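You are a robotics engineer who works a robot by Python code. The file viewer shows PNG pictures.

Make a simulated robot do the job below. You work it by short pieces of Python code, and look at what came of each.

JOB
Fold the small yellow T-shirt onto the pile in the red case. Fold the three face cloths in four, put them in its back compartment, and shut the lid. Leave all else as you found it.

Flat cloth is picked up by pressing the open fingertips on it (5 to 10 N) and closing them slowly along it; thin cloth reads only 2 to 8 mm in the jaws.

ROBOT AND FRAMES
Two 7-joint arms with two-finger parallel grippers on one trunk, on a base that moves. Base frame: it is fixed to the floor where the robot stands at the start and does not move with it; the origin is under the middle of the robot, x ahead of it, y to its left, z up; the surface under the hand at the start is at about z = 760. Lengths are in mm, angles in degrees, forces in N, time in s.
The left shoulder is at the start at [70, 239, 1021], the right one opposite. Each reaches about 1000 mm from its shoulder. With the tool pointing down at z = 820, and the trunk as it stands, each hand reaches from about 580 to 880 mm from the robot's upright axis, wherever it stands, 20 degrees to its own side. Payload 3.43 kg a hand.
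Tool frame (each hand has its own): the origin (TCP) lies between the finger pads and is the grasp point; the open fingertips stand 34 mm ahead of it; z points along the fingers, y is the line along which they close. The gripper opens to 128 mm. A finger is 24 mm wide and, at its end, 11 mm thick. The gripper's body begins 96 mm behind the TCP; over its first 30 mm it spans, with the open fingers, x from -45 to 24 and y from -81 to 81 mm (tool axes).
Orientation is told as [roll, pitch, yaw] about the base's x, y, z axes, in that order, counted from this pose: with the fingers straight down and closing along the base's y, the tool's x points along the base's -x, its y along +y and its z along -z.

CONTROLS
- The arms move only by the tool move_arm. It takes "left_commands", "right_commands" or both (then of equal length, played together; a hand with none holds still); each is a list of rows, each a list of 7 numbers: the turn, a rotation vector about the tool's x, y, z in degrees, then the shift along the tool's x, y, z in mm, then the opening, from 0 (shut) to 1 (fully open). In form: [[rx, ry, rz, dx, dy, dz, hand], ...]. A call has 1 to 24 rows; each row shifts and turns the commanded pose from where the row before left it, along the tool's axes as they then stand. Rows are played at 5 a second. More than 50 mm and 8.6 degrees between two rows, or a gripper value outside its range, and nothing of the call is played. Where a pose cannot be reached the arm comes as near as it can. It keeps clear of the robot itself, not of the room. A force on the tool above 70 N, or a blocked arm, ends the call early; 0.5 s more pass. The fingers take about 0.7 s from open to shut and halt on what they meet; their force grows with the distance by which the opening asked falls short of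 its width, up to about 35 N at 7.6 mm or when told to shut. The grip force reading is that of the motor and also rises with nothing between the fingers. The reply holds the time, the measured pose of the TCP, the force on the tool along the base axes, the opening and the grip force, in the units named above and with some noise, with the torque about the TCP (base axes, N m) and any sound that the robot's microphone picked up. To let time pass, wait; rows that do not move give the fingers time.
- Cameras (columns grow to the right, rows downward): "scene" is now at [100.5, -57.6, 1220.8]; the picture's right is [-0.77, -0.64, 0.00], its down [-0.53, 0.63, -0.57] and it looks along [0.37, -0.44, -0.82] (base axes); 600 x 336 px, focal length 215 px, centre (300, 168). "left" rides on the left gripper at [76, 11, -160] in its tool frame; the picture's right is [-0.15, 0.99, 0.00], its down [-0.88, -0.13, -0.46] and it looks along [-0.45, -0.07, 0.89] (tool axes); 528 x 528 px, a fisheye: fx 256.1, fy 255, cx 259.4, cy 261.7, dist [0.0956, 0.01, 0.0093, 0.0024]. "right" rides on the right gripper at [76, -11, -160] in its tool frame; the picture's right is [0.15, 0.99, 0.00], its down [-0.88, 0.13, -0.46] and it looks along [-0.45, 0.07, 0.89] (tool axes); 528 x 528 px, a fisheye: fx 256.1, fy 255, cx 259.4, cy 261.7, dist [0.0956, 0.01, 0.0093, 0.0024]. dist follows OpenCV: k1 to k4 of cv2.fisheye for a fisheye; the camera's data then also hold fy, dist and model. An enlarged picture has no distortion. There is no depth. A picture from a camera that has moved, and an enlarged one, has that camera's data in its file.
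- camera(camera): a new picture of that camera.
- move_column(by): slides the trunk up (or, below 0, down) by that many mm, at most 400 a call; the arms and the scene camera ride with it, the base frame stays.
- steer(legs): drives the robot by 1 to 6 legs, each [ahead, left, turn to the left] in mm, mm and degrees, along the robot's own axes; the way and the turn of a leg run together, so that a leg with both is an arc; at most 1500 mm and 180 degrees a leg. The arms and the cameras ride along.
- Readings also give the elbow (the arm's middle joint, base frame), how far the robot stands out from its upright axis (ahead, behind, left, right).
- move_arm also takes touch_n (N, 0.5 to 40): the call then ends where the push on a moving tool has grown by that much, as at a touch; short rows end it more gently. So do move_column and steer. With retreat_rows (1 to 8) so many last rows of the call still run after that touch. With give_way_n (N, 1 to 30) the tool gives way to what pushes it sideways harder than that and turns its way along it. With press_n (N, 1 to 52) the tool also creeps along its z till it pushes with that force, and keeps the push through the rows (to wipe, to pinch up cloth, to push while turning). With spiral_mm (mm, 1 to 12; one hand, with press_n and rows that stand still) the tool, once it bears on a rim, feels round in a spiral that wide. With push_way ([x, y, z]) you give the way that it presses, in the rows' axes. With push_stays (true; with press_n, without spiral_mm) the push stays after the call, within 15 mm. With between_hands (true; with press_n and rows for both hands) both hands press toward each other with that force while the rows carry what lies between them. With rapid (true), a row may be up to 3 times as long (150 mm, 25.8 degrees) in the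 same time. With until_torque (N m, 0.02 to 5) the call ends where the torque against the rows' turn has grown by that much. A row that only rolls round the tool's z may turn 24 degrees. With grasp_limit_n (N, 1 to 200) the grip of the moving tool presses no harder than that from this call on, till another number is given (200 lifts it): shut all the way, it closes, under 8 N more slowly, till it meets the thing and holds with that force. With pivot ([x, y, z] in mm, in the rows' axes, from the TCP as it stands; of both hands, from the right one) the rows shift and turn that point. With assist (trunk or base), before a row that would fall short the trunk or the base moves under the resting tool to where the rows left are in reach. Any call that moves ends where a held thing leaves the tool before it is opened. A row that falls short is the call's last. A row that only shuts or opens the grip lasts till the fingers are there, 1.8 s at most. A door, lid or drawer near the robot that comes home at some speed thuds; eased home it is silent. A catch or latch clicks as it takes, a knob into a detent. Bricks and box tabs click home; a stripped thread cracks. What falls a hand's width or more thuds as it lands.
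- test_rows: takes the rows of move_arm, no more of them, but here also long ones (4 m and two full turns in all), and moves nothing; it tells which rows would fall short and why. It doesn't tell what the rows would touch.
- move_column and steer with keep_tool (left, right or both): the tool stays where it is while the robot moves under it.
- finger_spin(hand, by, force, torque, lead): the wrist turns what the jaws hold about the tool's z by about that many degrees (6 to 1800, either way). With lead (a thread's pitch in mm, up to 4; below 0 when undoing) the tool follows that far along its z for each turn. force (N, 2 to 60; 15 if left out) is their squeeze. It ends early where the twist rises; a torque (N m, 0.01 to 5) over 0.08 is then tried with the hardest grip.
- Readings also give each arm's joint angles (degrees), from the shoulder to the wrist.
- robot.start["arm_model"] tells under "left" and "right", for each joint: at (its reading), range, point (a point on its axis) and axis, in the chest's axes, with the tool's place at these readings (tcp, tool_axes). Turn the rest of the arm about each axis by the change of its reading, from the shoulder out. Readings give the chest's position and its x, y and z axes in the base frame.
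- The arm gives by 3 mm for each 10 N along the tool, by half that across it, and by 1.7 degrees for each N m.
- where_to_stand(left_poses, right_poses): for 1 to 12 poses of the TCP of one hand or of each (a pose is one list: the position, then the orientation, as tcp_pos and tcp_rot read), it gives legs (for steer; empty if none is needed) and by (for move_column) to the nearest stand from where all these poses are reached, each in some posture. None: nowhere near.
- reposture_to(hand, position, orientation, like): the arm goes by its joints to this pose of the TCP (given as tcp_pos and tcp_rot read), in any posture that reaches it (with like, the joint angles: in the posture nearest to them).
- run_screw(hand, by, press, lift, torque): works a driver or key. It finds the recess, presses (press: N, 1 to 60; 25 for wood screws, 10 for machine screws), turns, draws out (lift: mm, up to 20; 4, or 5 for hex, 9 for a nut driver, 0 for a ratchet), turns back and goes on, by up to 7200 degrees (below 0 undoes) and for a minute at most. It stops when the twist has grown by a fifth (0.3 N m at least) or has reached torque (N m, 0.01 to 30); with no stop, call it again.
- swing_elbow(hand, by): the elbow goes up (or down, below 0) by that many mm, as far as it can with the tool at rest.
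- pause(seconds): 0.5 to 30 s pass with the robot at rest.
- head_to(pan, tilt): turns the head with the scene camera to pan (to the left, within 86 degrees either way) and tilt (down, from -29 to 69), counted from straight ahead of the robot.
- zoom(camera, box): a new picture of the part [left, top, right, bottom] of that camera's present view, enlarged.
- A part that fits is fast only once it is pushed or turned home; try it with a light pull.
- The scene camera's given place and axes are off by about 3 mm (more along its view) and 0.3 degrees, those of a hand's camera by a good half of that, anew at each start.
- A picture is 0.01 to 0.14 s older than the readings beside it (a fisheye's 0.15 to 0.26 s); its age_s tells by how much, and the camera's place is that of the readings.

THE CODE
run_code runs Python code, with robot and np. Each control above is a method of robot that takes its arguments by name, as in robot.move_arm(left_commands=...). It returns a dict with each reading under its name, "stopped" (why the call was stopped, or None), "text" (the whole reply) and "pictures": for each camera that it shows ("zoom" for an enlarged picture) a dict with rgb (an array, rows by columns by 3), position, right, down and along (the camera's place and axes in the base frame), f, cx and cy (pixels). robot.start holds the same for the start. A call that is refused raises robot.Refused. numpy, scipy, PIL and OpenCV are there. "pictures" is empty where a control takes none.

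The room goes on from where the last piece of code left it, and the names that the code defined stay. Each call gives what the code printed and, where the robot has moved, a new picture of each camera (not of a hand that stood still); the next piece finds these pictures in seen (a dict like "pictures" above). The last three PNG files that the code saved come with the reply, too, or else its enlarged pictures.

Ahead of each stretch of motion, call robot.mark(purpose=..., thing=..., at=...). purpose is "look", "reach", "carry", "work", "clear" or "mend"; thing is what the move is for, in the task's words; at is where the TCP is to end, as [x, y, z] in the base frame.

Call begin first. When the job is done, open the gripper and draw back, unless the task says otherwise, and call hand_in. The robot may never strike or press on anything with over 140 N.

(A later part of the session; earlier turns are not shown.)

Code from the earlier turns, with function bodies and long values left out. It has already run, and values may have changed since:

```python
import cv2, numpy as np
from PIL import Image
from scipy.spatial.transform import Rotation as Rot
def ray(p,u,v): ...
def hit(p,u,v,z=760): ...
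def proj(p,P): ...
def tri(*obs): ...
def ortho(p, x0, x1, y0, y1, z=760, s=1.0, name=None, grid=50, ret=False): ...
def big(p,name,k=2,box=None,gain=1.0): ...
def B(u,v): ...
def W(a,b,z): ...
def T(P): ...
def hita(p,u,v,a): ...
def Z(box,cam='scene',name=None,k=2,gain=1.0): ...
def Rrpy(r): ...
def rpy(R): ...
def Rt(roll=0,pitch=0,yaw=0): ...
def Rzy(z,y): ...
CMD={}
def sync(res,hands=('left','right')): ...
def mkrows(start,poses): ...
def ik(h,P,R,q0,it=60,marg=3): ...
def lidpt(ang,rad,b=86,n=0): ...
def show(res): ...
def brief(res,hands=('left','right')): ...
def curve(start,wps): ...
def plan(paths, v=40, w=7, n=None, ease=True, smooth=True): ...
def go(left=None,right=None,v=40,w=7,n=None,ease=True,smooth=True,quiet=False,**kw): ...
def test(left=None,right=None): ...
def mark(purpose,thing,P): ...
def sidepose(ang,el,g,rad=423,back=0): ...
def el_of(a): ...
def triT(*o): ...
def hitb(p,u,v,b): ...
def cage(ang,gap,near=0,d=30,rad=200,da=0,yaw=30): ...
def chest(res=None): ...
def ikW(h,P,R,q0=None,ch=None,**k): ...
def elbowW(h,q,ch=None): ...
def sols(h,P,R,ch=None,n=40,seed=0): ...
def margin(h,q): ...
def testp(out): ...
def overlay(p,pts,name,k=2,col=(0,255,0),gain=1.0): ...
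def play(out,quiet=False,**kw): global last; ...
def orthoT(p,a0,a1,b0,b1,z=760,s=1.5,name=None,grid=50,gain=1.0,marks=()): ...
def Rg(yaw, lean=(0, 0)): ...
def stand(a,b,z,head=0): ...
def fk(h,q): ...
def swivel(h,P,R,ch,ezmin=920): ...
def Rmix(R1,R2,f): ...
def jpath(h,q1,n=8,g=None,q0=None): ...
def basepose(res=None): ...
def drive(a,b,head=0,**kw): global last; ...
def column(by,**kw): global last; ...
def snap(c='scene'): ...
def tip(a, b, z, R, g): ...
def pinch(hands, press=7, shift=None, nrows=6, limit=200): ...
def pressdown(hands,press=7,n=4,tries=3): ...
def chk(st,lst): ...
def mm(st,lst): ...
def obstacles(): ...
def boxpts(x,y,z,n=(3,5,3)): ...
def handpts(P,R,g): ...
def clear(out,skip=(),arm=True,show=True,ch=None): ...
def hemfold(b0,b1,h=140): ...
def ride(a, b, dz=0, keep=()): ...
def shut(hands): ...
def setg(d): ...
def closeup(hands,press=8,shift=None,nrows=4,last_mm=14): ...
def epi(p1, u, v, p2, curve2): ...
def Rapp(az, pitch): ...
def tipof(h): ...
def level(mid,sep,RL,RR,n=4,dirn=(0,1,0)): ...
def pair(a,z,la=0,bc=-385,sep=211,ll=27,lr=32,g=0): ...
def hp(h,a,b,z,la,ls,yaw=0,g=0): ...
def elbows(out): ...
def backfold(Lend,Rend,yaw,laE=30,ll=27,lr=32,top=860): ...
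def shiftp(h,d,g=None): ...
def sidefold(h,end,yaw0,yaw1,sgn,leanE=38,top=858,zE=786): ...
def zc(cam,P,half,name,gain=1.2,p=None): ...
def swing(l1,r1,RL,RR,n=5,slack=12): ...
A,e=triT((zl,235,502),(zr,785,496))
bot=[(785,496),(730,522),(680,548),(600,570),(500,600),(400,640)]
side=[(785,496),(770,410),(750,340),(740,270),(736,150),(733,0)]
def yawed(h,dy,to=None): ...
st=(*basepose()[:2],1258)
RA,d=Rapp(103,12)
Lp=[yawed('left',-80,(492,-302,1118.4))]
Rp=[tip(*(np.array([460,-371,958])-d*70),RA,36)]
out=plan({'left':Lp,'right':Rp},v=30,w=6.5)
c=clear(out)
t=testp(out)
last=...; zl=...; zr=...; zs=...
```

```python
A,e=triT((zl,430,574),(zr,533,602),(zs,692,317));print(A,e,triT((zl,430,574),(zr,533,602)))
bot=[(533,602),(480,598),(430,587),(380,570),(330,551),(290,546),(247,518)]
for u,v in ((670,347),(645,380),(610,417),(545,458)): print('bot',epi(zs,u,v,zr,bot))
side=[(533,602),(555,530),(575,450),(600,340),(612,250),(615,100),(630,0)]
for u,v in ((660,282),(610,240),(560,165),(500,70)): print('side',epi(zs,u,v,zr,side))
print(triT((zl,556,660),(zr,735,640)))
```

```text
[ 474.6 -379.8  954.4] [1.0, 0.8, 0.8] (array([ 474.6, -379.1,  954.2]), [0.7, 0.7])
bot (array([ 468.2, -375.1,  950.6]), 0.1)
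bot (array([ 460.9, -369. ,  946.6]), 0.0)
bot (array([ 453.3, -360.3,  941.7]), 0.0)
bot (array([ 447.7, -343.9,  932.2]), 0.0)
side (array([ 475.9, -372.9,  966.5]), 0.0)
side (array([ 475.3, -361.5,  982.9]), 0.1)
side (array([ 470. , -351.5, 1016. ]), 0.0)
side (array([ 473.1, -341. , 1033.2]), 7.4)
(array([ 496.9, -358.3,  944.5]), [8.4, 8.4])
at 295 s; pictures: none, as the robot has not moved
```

```python
RA,d=Rapp(112,10)
Gp=np.array([460,-353,959.])
path=[tip(*(Gp-d*42),RA,34),tip(*Gp,RA,32)]
out=plan({'right':path},v=22,w=4)
c=clear(out);t=testp(out);print(len(out['right']),c,t,elbows(out))
if c>25 and 'every row' in t:
    mark('reach','white face cloth corner',path[-1][0])
    res=play(out,grasp_limit_n=200)
    zr=zc('right',(465,-365,955),70,'zr.png',1.6)
    zs=zc('scene',(470,-360,950),50,'zs.png',1.4)
```

```text
clearances {}
6 103 every row is in reach {'right': array([ 317.9, -835.2, 1027.2,  -43.6,   51.6,    0.1])}
t=296.5 stopped=None
 right T=[ 473.  -383.6  964.8] rpyT=[ -1.8  80.2 -70. ] F=[0.8 2.3 1.3] w=31.4 gf=0.0 q=[50, 33, -65, 90, -44, 63, -85] el=[315.0, -836.0, 1025.0]
  * right joints allow a turn about the tool's z of: [320.0, -100.0]
at 297 s; pictures: scene, right, zr.png, zs.png
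```

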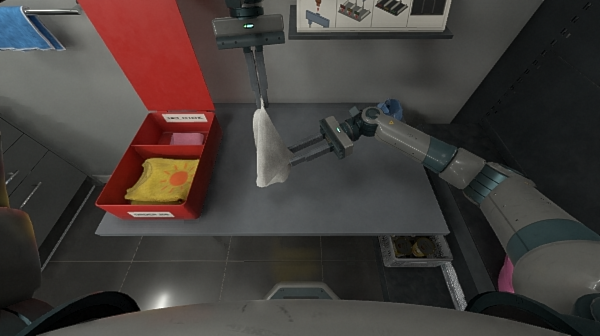

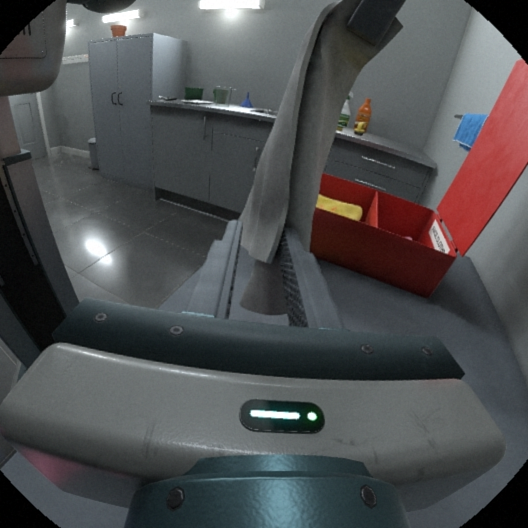

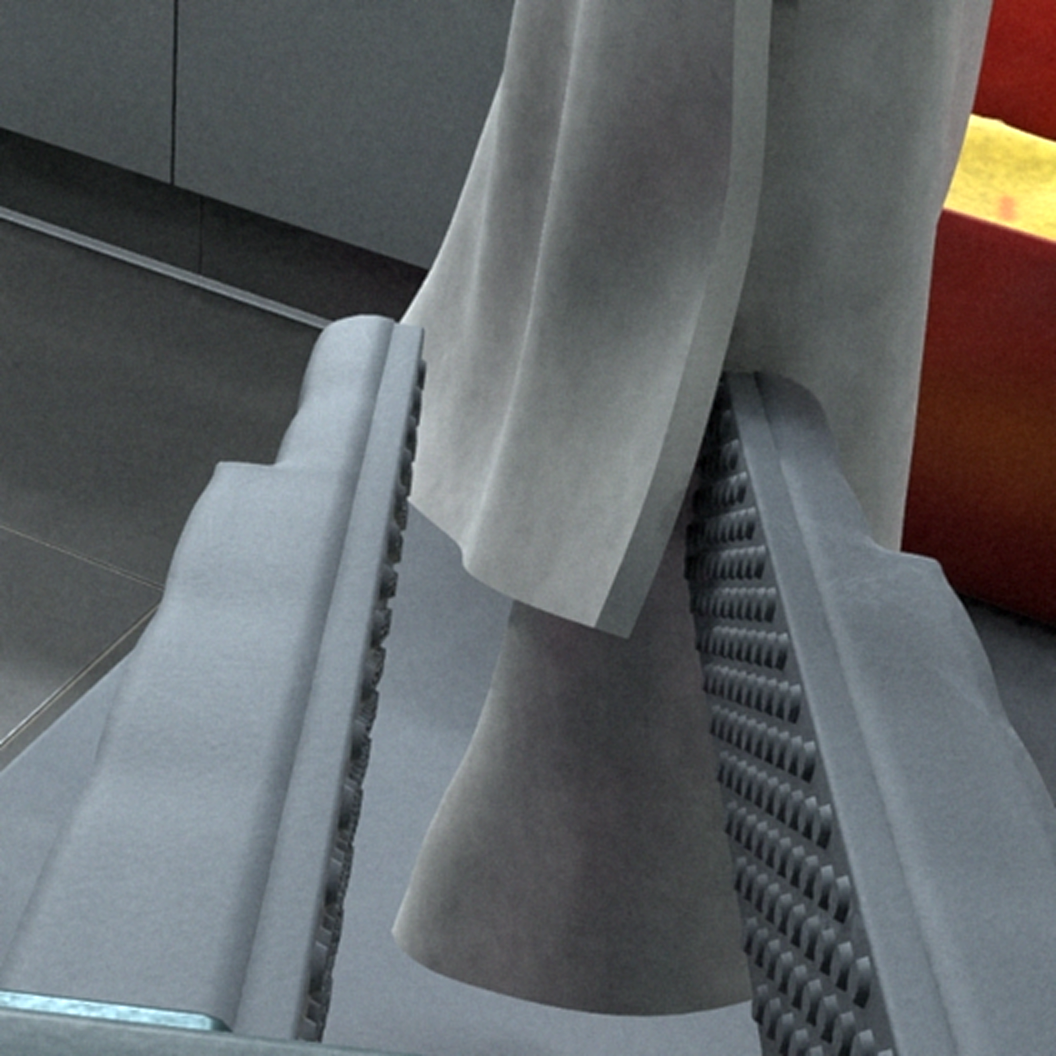

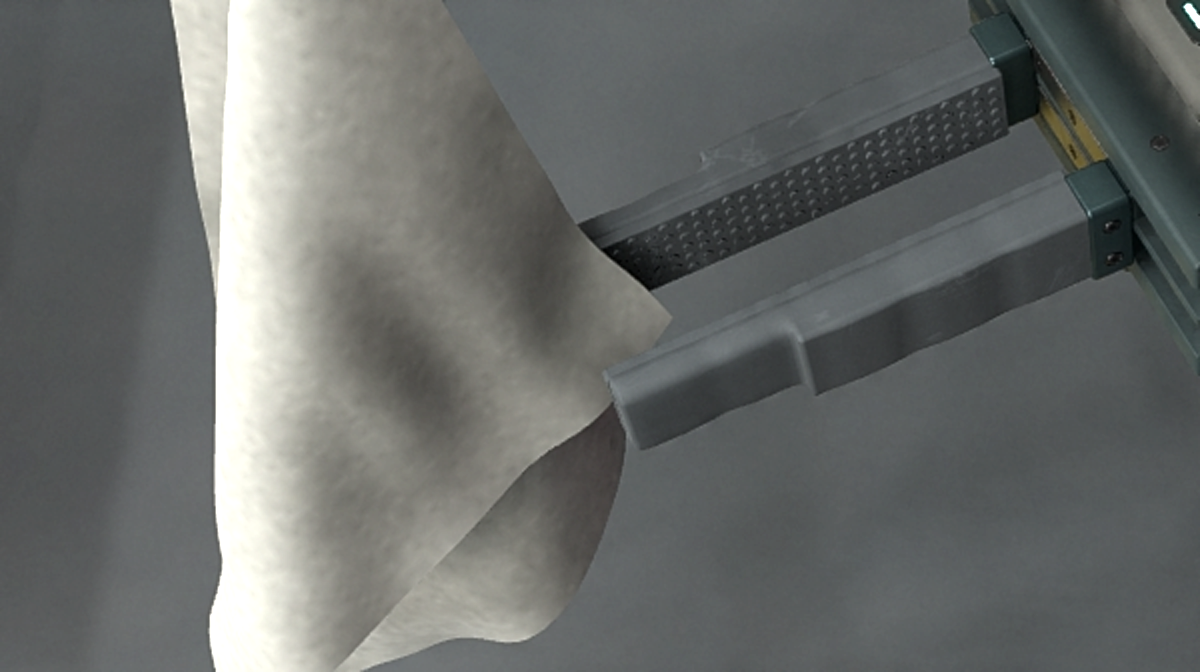

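```python
res=shut(['right'])
L,R_=level((450,-385,1030),186,Rg(90,(0,-30)),Rg(-90,(0,30)))
out=plan({'left':L,'right':R_},v=30,w=7)
c=clear(out);t=testp(out);print(len(out['left']),c,t)
if c>25 and 'every row' in t and res['right_gripper_width']>1.5:
    mark('carry','white face cloth',L[-1][0])
    res=play(out)
    last=robot.pause(seconds=0.6);brief(last)
    zs=zc('scene',(450,-385,930),110,'zs.png',1.2)
```

```text
{'right': (2.8, 35.5)}
clearances {}
13 108 every row is in reach
t=302.2 stopped=None
 left T=[ 450.1 -274.1 1058.7] rpyT=[ 0.3 30.2 90.1] F=[-1.4  0.5  0.6] w=2.9 gf=35.0 q=[118, 44, -126, 124, -67, 39, -27] el=[319.0, 130.0, 1394.0]
 right T=[ 451.2 -494.5 1059.8] rpyT=[ -0.3  30.2 -90.1] F=[1.5 1.  0.6] w=2.8 gf=34.9 q=[86, 48, -83, 124, -82, 66, -17] el=[327.0, -929.0, 1239.0]
  * left joints allow a turn about the tool's z of: [150.0, -220.0]
  * right joints allow a turn about the tool's z of: [190.0, -150.0]
t=302.9 stopped=None
 left T=[ 450.3 -274.3 1058.8] rpyT=[ 0.2 30.1 90.2] F=[-1.1  0.4  0.3] w=2.9 gf=35.1 q=[118, 44, -126, 124, -67, 39, -27] el=[319.0, 130.0, 1395.0]
 right T=[ 451.3 -494.6 1059.7] rpyT=[ -0.3  30.2 -90.1] F=[1.4 0.9 0.3] w=2.8 gf=35.0 q=[86, 48, -83, 124, -82, 66, -17] el=[327.0, -929.0, 1239.0]
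  * left_mean force: [-0.9, 0.91, 0.58]
  * right_mean force: [1.46, 0.65, 0.33]
at 304 s; pictures: scene, right, left, zs.png
```

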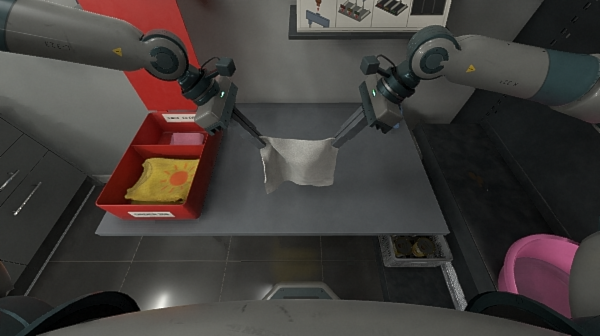

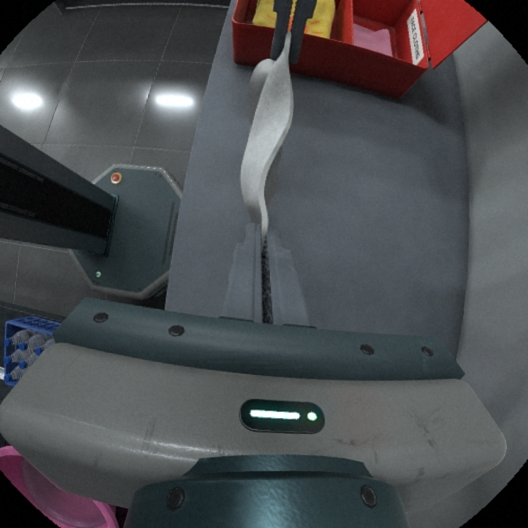

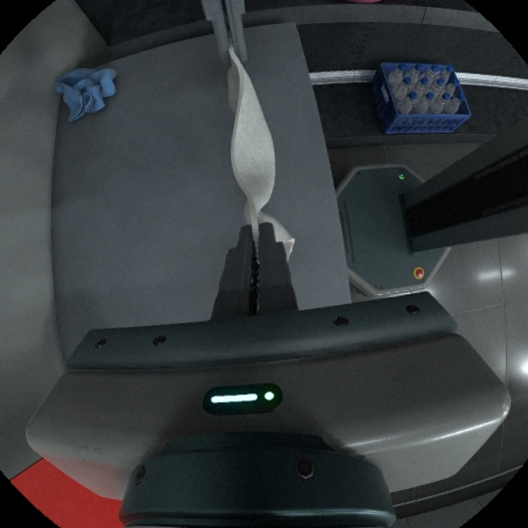

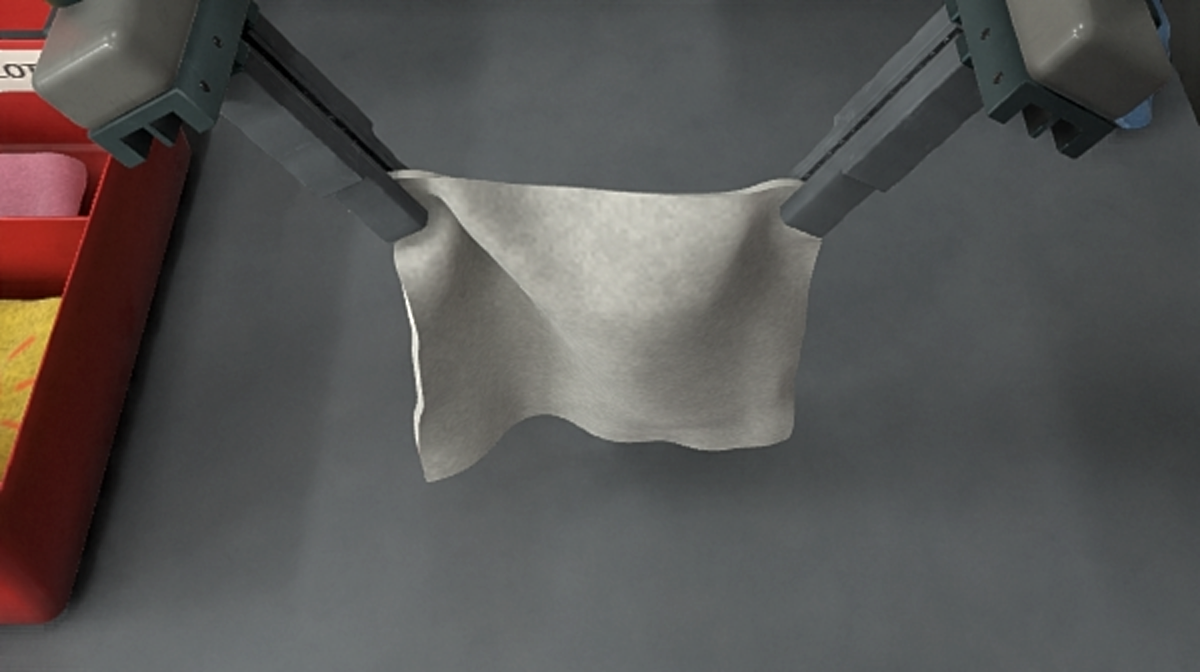

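```python
LL,LR=10,22
l,r=pair(450,1022,0,sep=204,ll=LL,lr=LR)
out=plan({'left':[l],'right':[r]},v=20,w=3.5)
c=clear(out);t=testp(out);print(len(out['left']),c,t)
if c>25 and 'every row' in t:
    mark('work','white face cloth',l[0])
    res=play(out,touch_n=5)
    zs=zc('scene',(450,-385,930),110,'zs.png',1.2)
```

```text
clearances {}
7 102 every row is in reach
t=307.3 stopped=None
 left T=[ 450.3 -277.3 1054.9] rpyT=[ 0.  10.2 89.8] F=[-0.5  0.2  0.7] w=2.9 gf=35.1 q=[122, 32, -127, 122, -72, 51, -13] el=[354.0, 52.0, 1444.0]
 right T=[ 450.9 -500.  1053.1] rpyT=[ -0.2  22.3 -90.2] F=[0.9 0.7 0.4] w=2.8 gf=35.0 q=[89, 45, -86, 123, -84, 72, -13] el=[343.0, -911.0, 1253.0]
  * left joints allow a turn about the tool's z of: [160.0, -200.0]
  * right joints allow a turn about the tool's z of: [180.0, -160.0]
at 308 s; pictures: scene, right, left, zs.png
```

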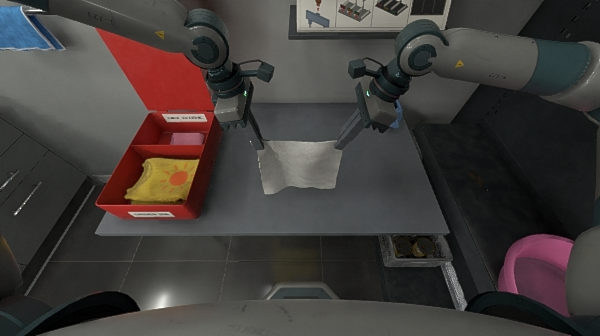

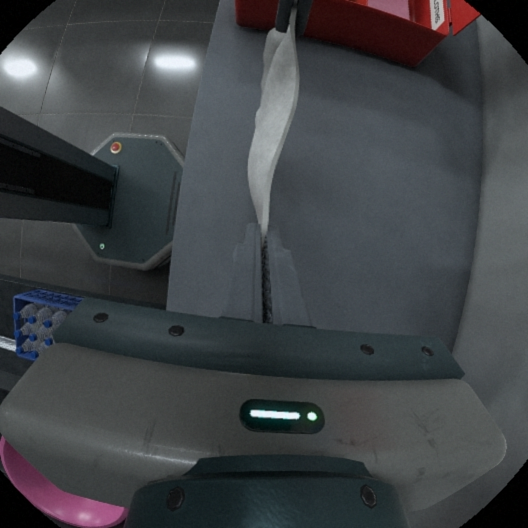

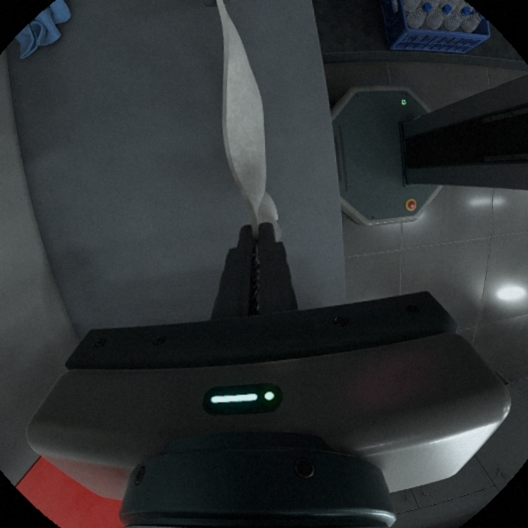

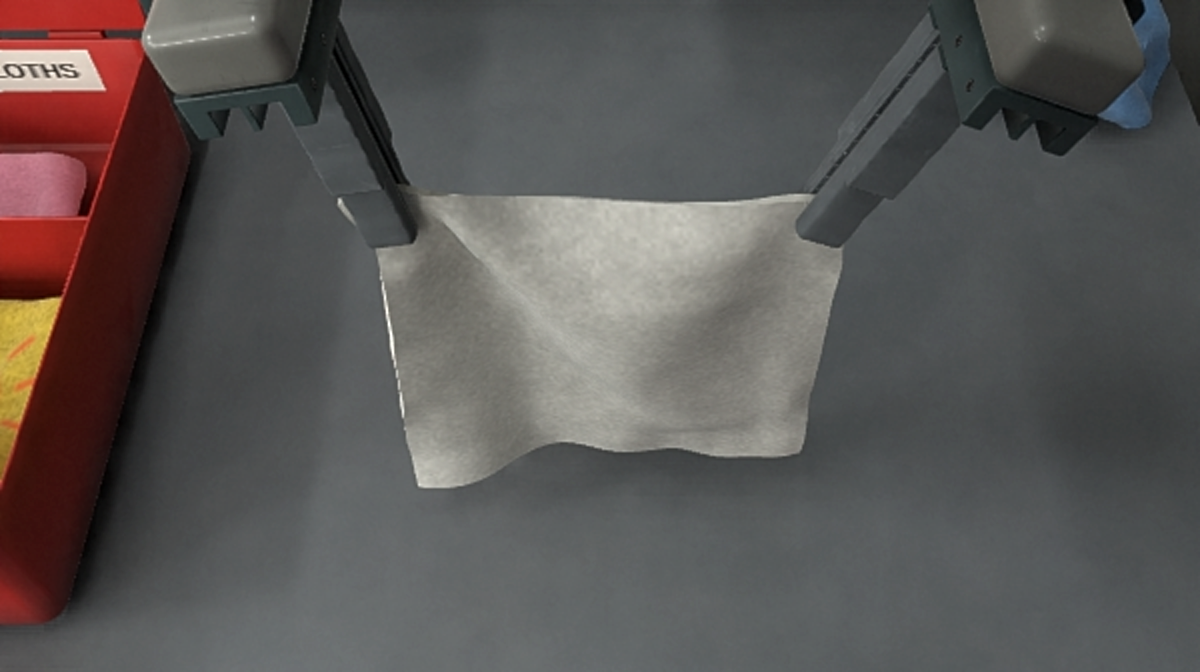

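```python
kw=dict(sep=207,ll=LL,lr=LR)
ps=[pair(478,990,0,**kw),pair(550,938,-2,**kw),pair(615,880,-3,**kw),pair(655,843,-2,**kw)]
out=plan({'left':[p[0] for p in ps],'right':[p[1] for p in ps]},v=24,w=5)
c=clear(out);t=testp(out);print(len(out['left']),c,t)
if c>20 and 'every row' in t:
    mark('work','white face cloth',ps[-1][0][0])
    res=play(out)
    s=snap('scene');zs=zc('scene',(550,-385,780),80,'zs.png',1.2)
    orthoT(zs,380,720,-570,-200,z=764,s=2.6,name='so.png',grid=20)
```

```text
clearances {('right', 'shelf'): (35, 12)}
13 35 every row is in reach
t=310.8 stopped=None
 left T=[ 656.5 -276.   876.1] rpyT=[ 2.  10.2 90.3] F=[-0.4  0.3  0. ] w=2.9 gf=34.9 q=[93, 20, -123, 72, -66, 55, -47] el=[435.0, -33.0, 1266.0]
 right T=[ 655.9 -501.2  873.6] rpyT=[ -2.4  22.1 -91.1] F=[1.1 0.2 0.6] w=2.8 gf=35.6 q=[75, 28, -88, 72, -83, 67, -50] el=[401.0, -800.0, 1156.0]
  * left joints allow a turn about the tool's z of: [120.0, -230.0]
  * right joints allow a turn about the tool's z of: [250.0, -120.0]
at 311 s; pictures: scene, right, left, zs.png, so.png
```

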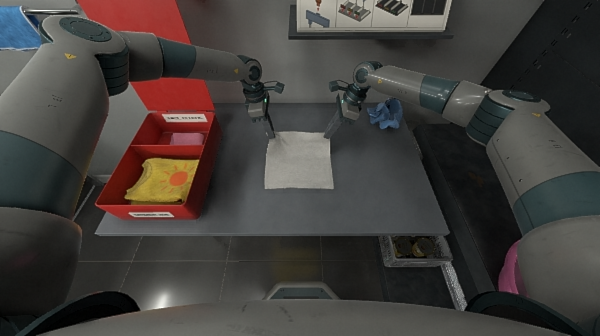

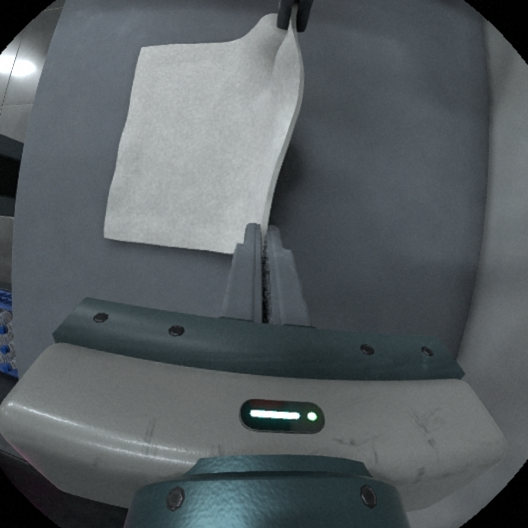

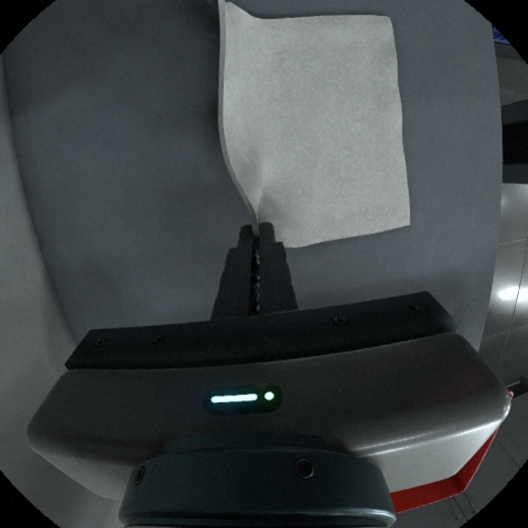

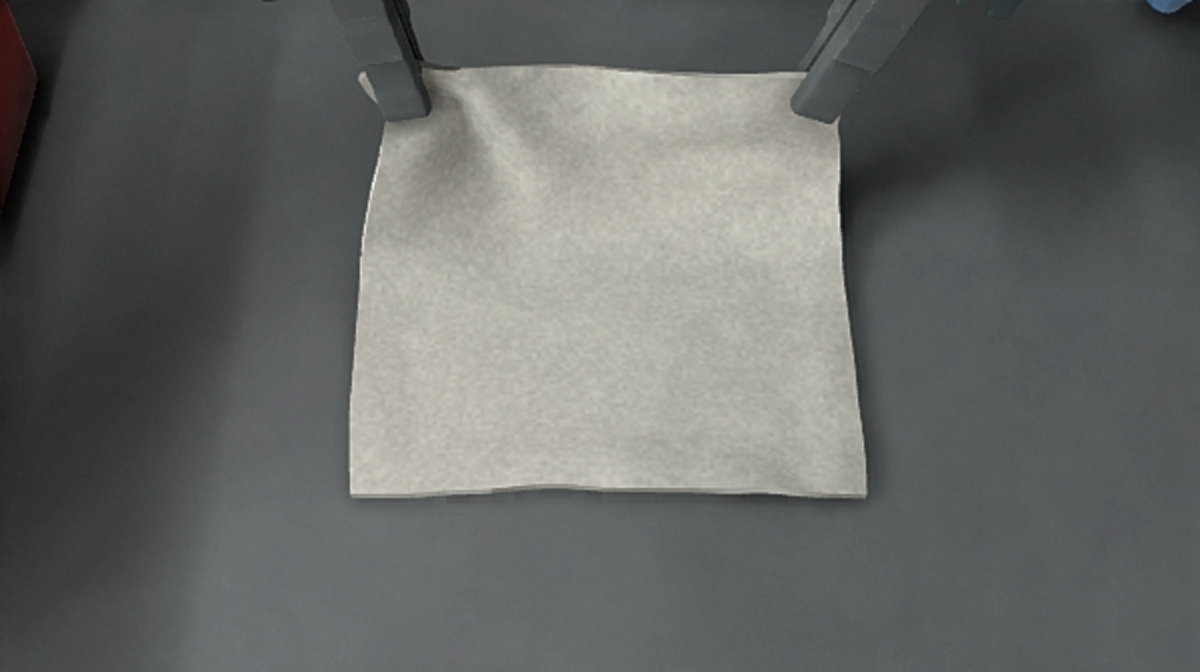

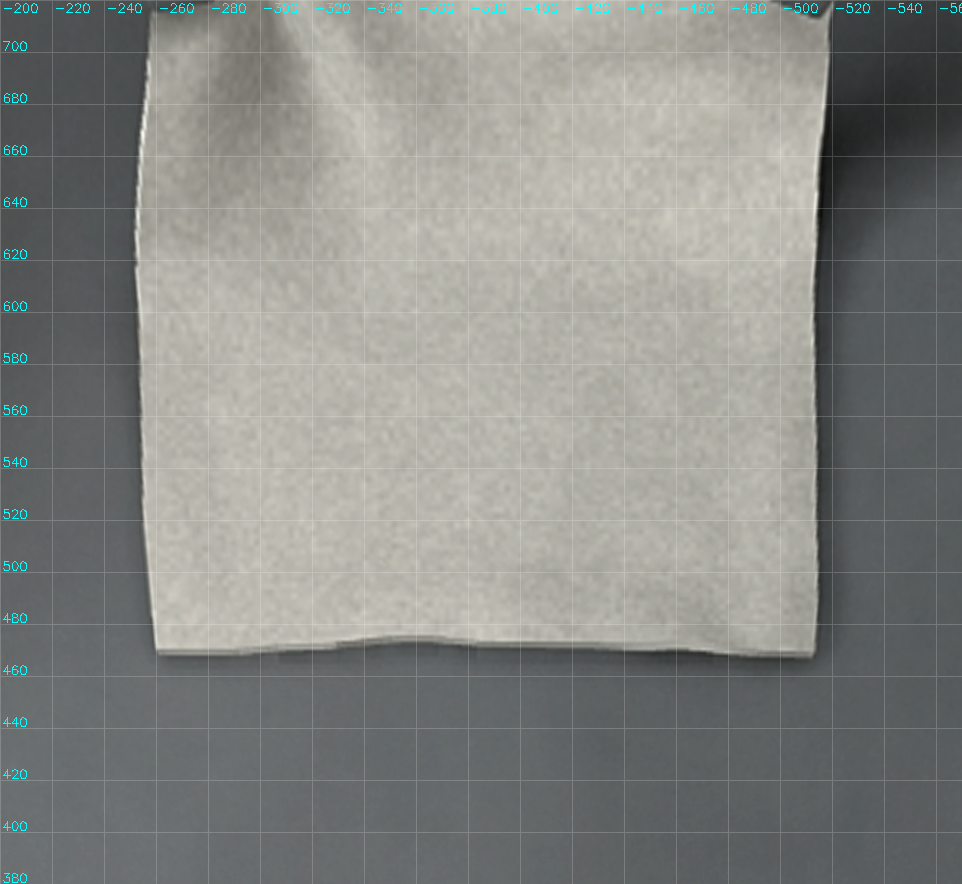

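```python
pl=snap('left');pr=snap('right')
a=orthoT(pl,440,560,-540,-230,z=764,s=3,name='a.png',grid=20);b=orthoT(pr,440,560,-540,-230,z=764,s=3,name='b.png',grid=20)
Image.fromarray(np.vstack([np.array(Image.open('a.png')),np.array(Image.open('b.png'))])).save('ab.png')
def fingerov(q,h,name):
    P,R=np.array(last[h+'_tcp_pos']),Rrpy(last[h+'_tcp_rot'])
    return [P+R@np.array([x,0,34-z]) for x in(-24,-12,0,12,24) for z in (0,10,20,30,40)]
z1=zc('scene',(655,-280,860),25,None,1.3);overlay(z1,fingerov(z1,'left',None),'z1.png',k=1)
z2=zc('scene',(655,-495,860),25,None,1.3);overlay(z2,fingerov(z2,'right',None),'z2.png',k=1)
Image.open('ab.png').save('ab2.png')
```

```text
at 311 s; pictures: z1.png, z2.png, ab2.png
```

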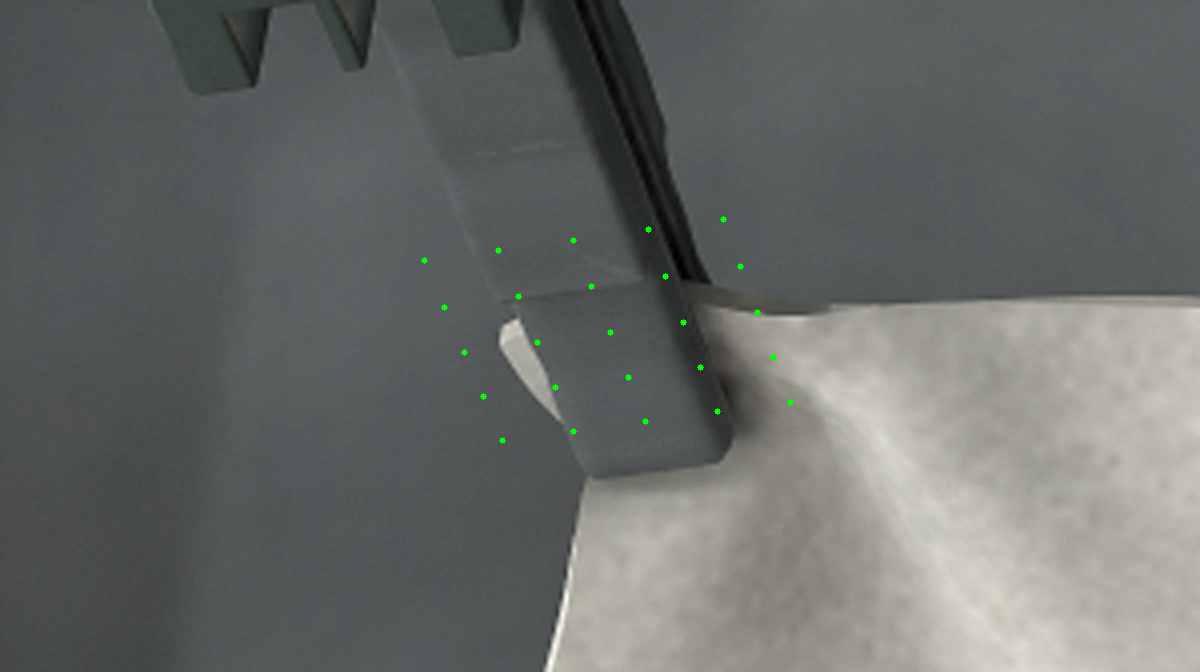

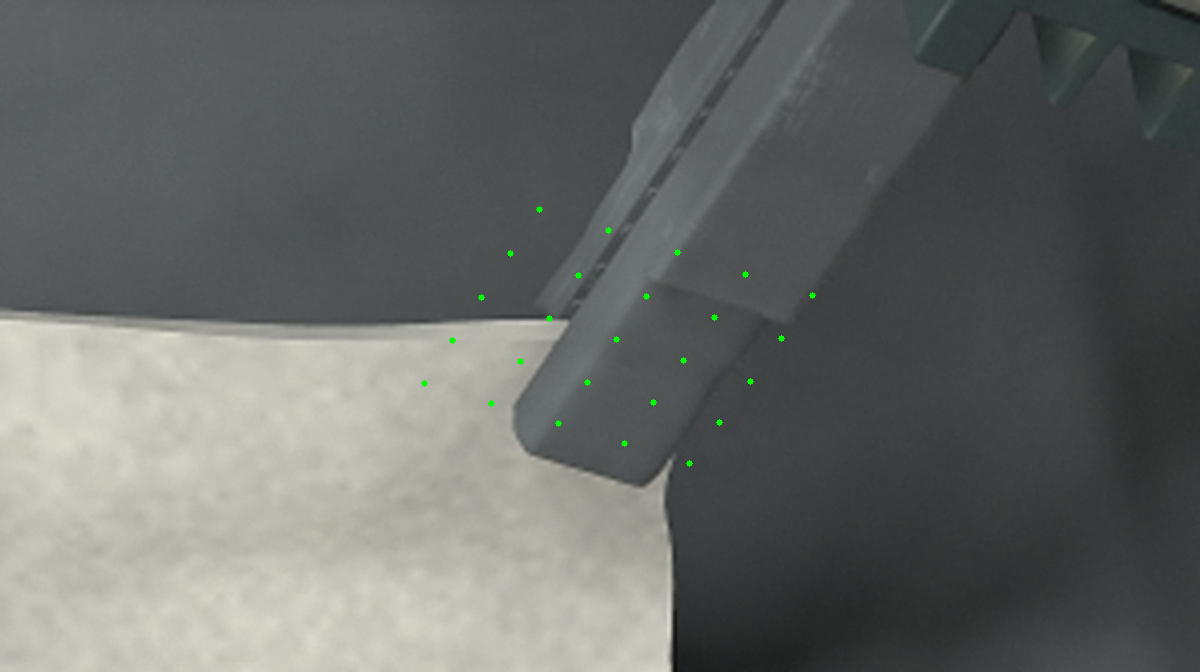

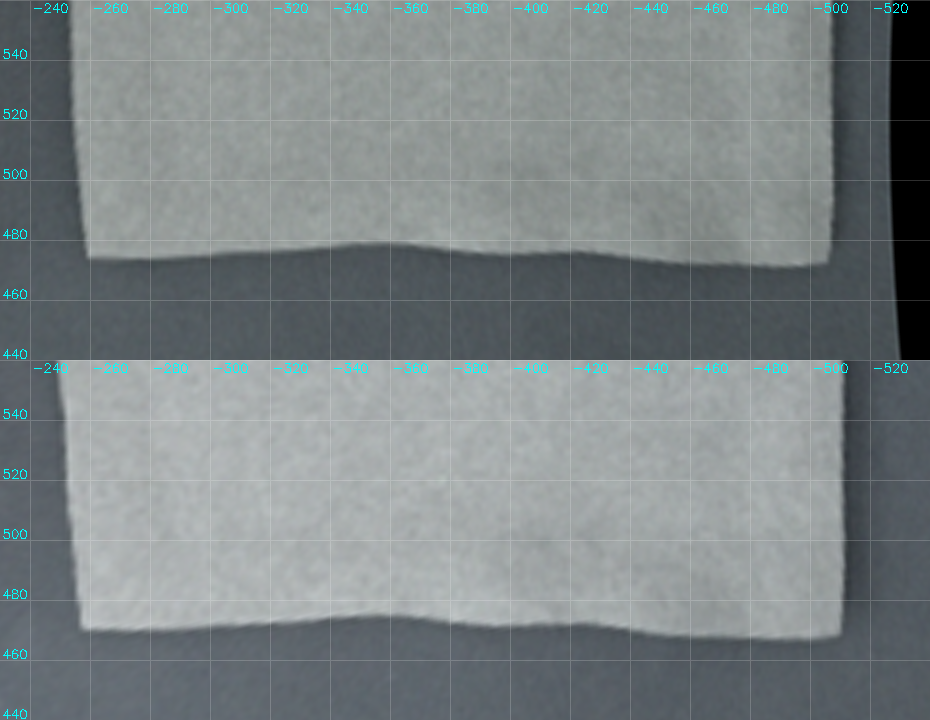

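```python
L,R_=backfold((493,-282),(490,-490),-0.5,ll=LL,lr=LR)
out=plan({'left':L,'right':R_},v=20,w=4)
c=clear(out);t=testp(out);print(len(out['left']),c,t)
if c>20 and 'every row' in t:
    mark('work','white face cloth',L[-1][0])
    res=play(out)
    zs=zc('scene',(530,-385,780),70,'zs.png',1.2)
    pl=snap('left');pr=snap('right')
    orthoT(pl,440,640,-540,-230,z=766,s=3,name='a.png',grid=20);orthoT(pr,440,640,-540,-230,z=766,s=3,name='b.png',grid=20)
```

```text
clearances {}
12 45 every row is in reach
t=314.5 stopped=None
 left T=[ 476.5 -277.   809.9] rpyT=[-30.2   8.7  84.7] F=[-0.4 -1.2  0.7] w=2.9 gf=35.0 q=[78, 34, -121, 124, -157, 65, 22] el=[383.0, 66.0, 1166.0]
 right T=[ 475.1 -502.6  808.6] rpyT=[ 31.7  19.1 -79.1] F=[0.3 0.9 1.4] w=2.8 gf=35.1 q=[57, 45, -95, 123, -156, 55, -2] el=[289.0, -911.0, 1079.0]
  * left joints allow a turn about the tool's z of: [220.0, -210.0]
  * right joints allow a turn about the tool's z of: [260.0, -190.0]
at 314 s; pictures: scene, right, left, zs.png, a.png, b.png
```

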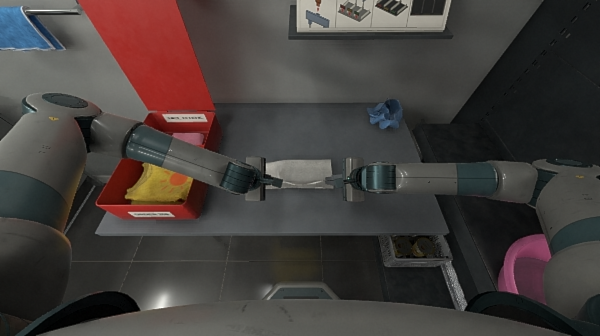

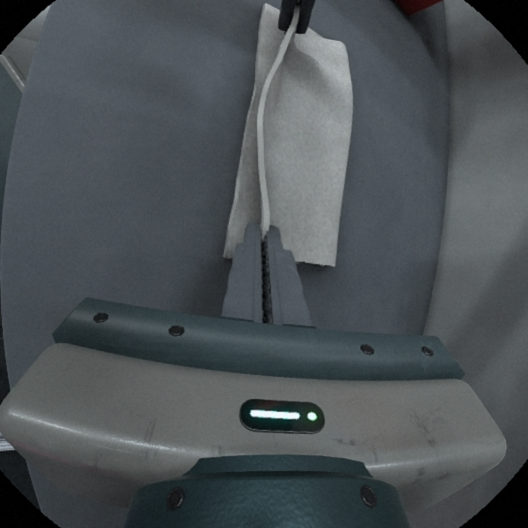

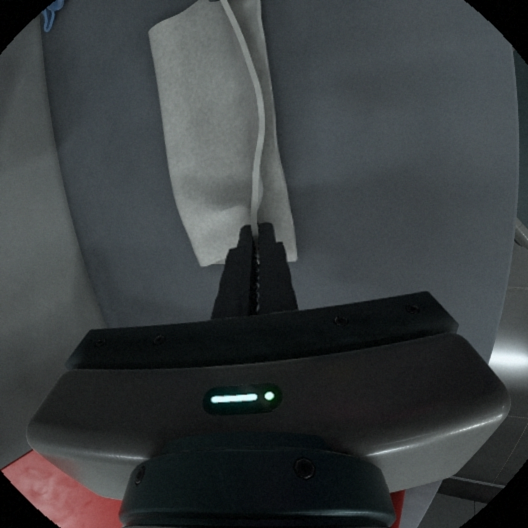

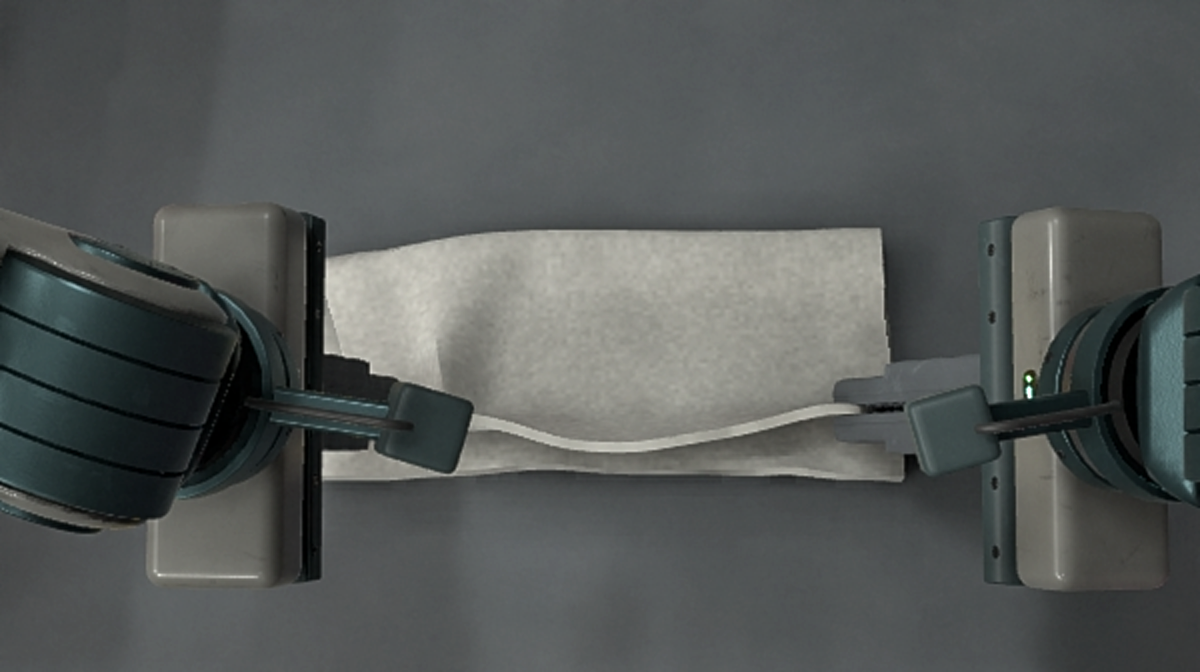

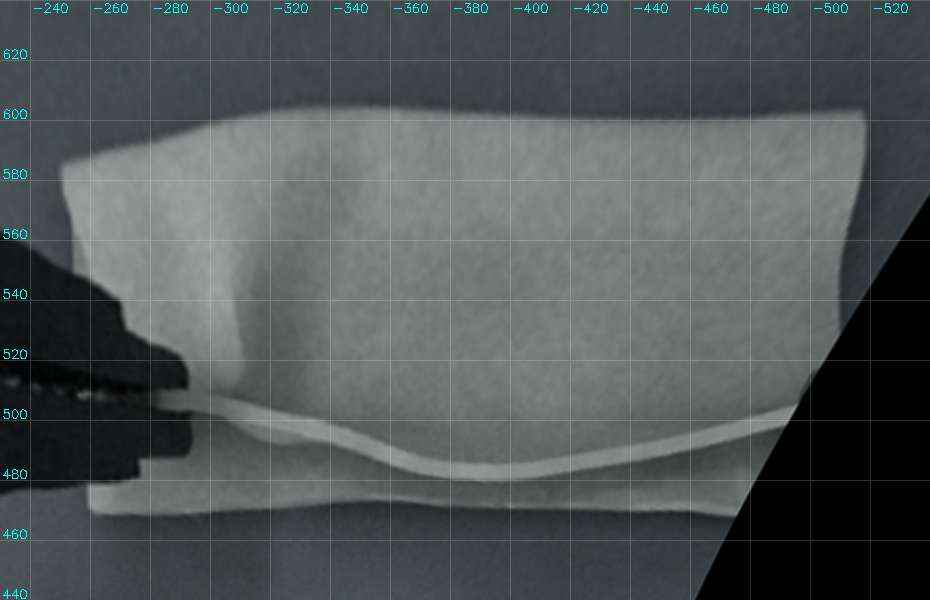

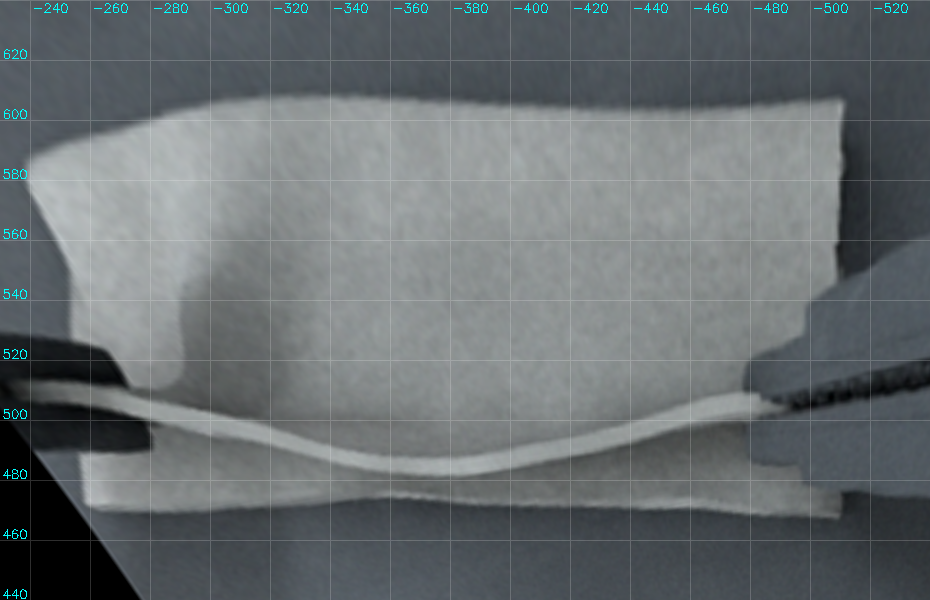

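```python
l1=shiftp('left',(-2,36,4),16);r1=shiftp('right',(-2,-36,4),16)
mark('clear','white face cloth',l1[0])
setg({'left':16,'right':16})
Lp=[l1,hp('left',495,-240,830,20,8,-10,24),tip(515,-360,880,Rg(40,(6,0)),36),tip(534,-486,835,Rg(0,(0,7.5)),42)]
Rp=[r1,hp('right',500,-570,830,20,18,0,24),tip(530,-690,870,Rg(-90,(8,8)),32),tip(560,-760,890,Rg(-90,(5,0)),40)]
out=plan({'left':Lp,'right':Rp},v=34,w=7.5)
c=clear(out);t=testp(out);print(len(out['left']),c,t,elbows(out))
if c>20 and 'every row' in t:
    mark('reach','white face cloth',Lp[-1][0])
    res=play(out)
    zs=zc('scene',(530,-385,780),70,None,1.2)
    orthoT(zs,440,640,-540,-230,z=768,s=3,name='so.png',grid=20)
    pl=snap('left');pr=snap('right')
    orthoT(pl,440,640,-540,-230,z=768,s=3,name='a.png',grid=20);orthoT(pr,440,640,-540,-230,z=768,s=3,name='b.png',grid=20)
```

```text
clearances {}
16 71 every row is in reach {'left': array([ 372.2,   87.4, 1170.4, -157.4,    6.6,    0. ]), 'right': array([ 278.4, -924.8, 1087.3, -155.4,    8.6,    0.5])}
t=319.8 stopped=None
 left T=[ 535.1 -490.6  869.5] rpyT=[7.  0.  0.2] F=[ 0.5  0.3 -0.9] w=42.0 gf=0.1 q=[93, -7, -120, 76, -81, 68, -100] el=[445.0, -229.0, 1263.0]
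 right T=[ 557.  -759.3  923.7] rpyT=[  4.8   0.1 -90. ] F=[-0.2  0.3 -0.1] w=39.8 gf=0.1 q=[87, 57, -101, 102, -98, 74, -43] el=[280.0, -970.0, 1239.0]
  * left joints allow a turn about the tool's z of: [70.0, -280.0]
  * right joints allow a turn about the tool's z of: [210.0, -130.0]
at 320 s; pictures: scene, right, left, so.png, a.png, b.png
```

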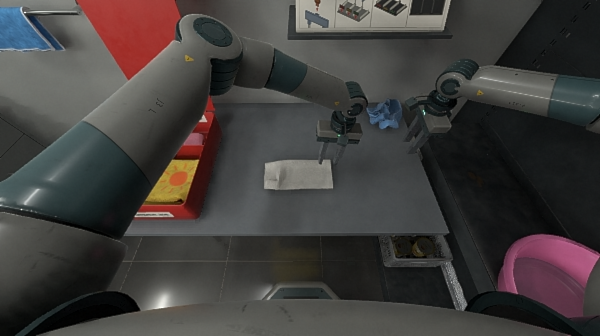

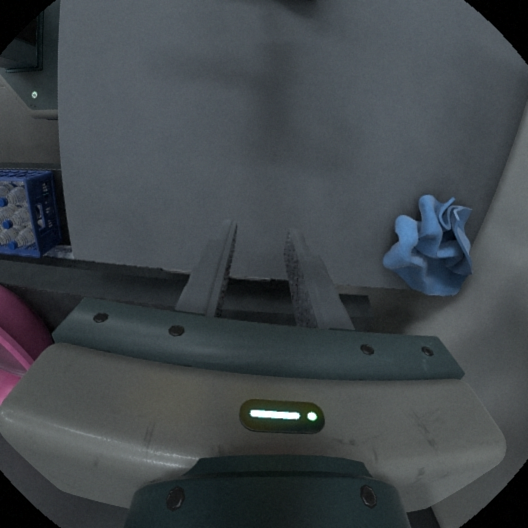

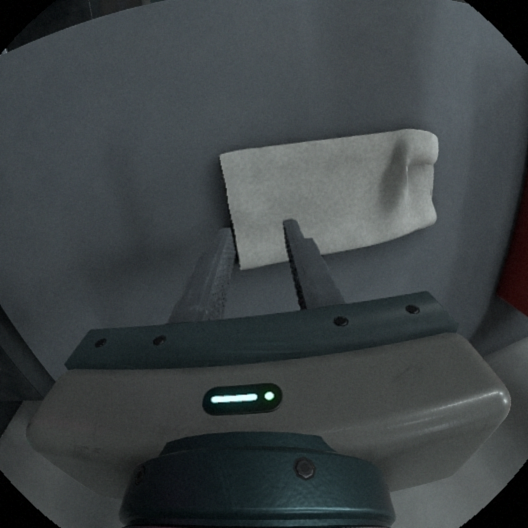

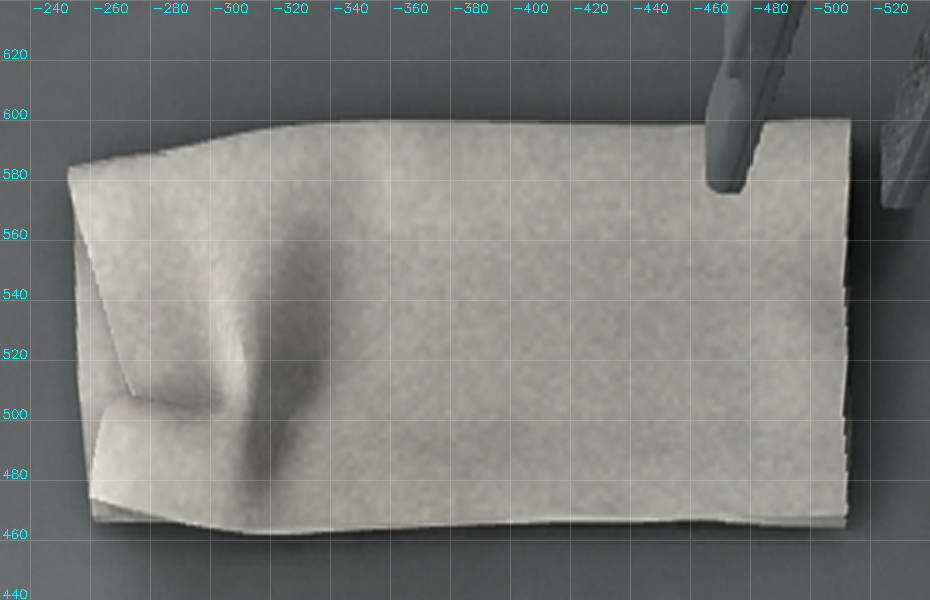

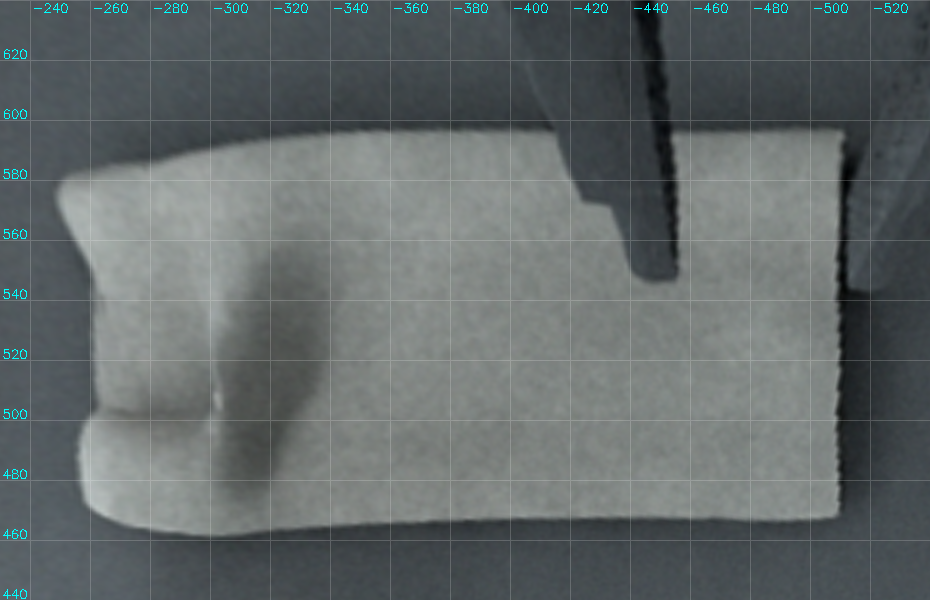

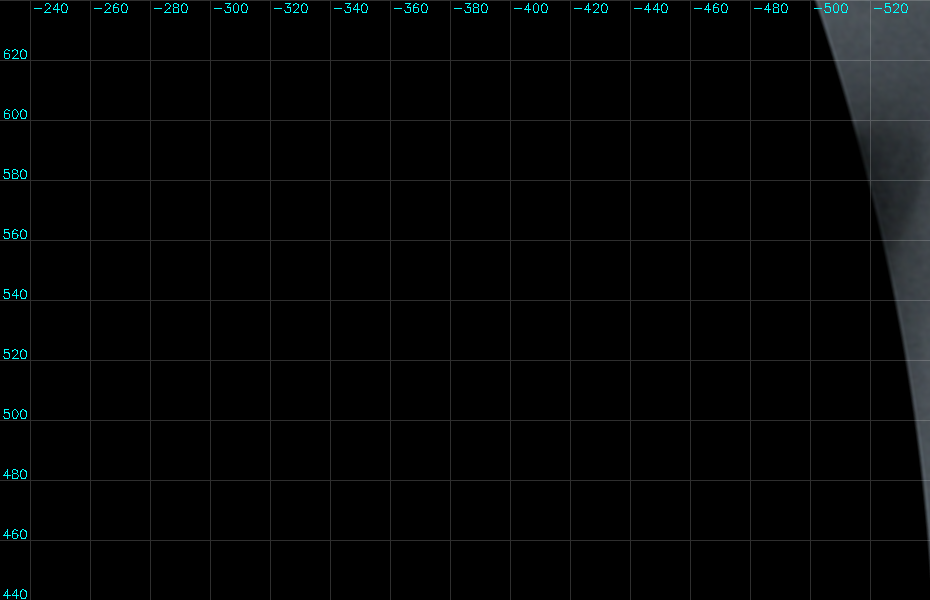

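```python
G=tip(532,-495.5,767.5,Rg(0,(0,7.5)),42)
mark('reach','white face cloth',G[0])
res=go(left=[G],v=20)
ok=pressdown(['left'],press=7)
if ok:
    res=closeup(['left'],press=7,shift={'left':W(0,13,0)})
    sync(res,['left']);print(tipof('left'))
    zl=zc('left',(532,-490,775),70,'zl.png',1.3)
    zs=zc('scene',(532,-480,780),35,'zs.png',1.3)
```

```text
t=321.3 stopped=None
 left T=[ 532.9 -500.6  802. ] rpyT=[7.  0.1 0.2] F=[ 0.2 -0.5 -0.5] w=42.0 gf=0.2 q=[86, -10, -123, 69, -84, 66, -101] el=[437.0, -250.0, 1210.0]
  * left joints allow a turn about the tool's z of: [70.0, -280.0]
press {'left': (np.float64(9.7), array([ 532.8, -500.3,  797.8]))}
{'left': (12.2, 33.2)}
t=324.7 stopped=None
 left T=[ 533.1 -488.5  798.7] rpyT=[ 7.3  0.1 -0.1] F=[-0.9 -2.   7.4] w=12.2 gf=33.2 q=[86, -8, -123, 70, -84, 65, -101] el=[439.0, -241.0, 1209.0]
  * left_mean force: [-1.04, -2.65, 7.56]
  * right_mean force: [-0.1, -0.32, -0.15]
  * left joints allow a turn about the tool's z of: [70.0, -280.0]
[ 533.  -484.2  765. ]
at 325 s; pictures: scene, left, zl.png, zs.png
```

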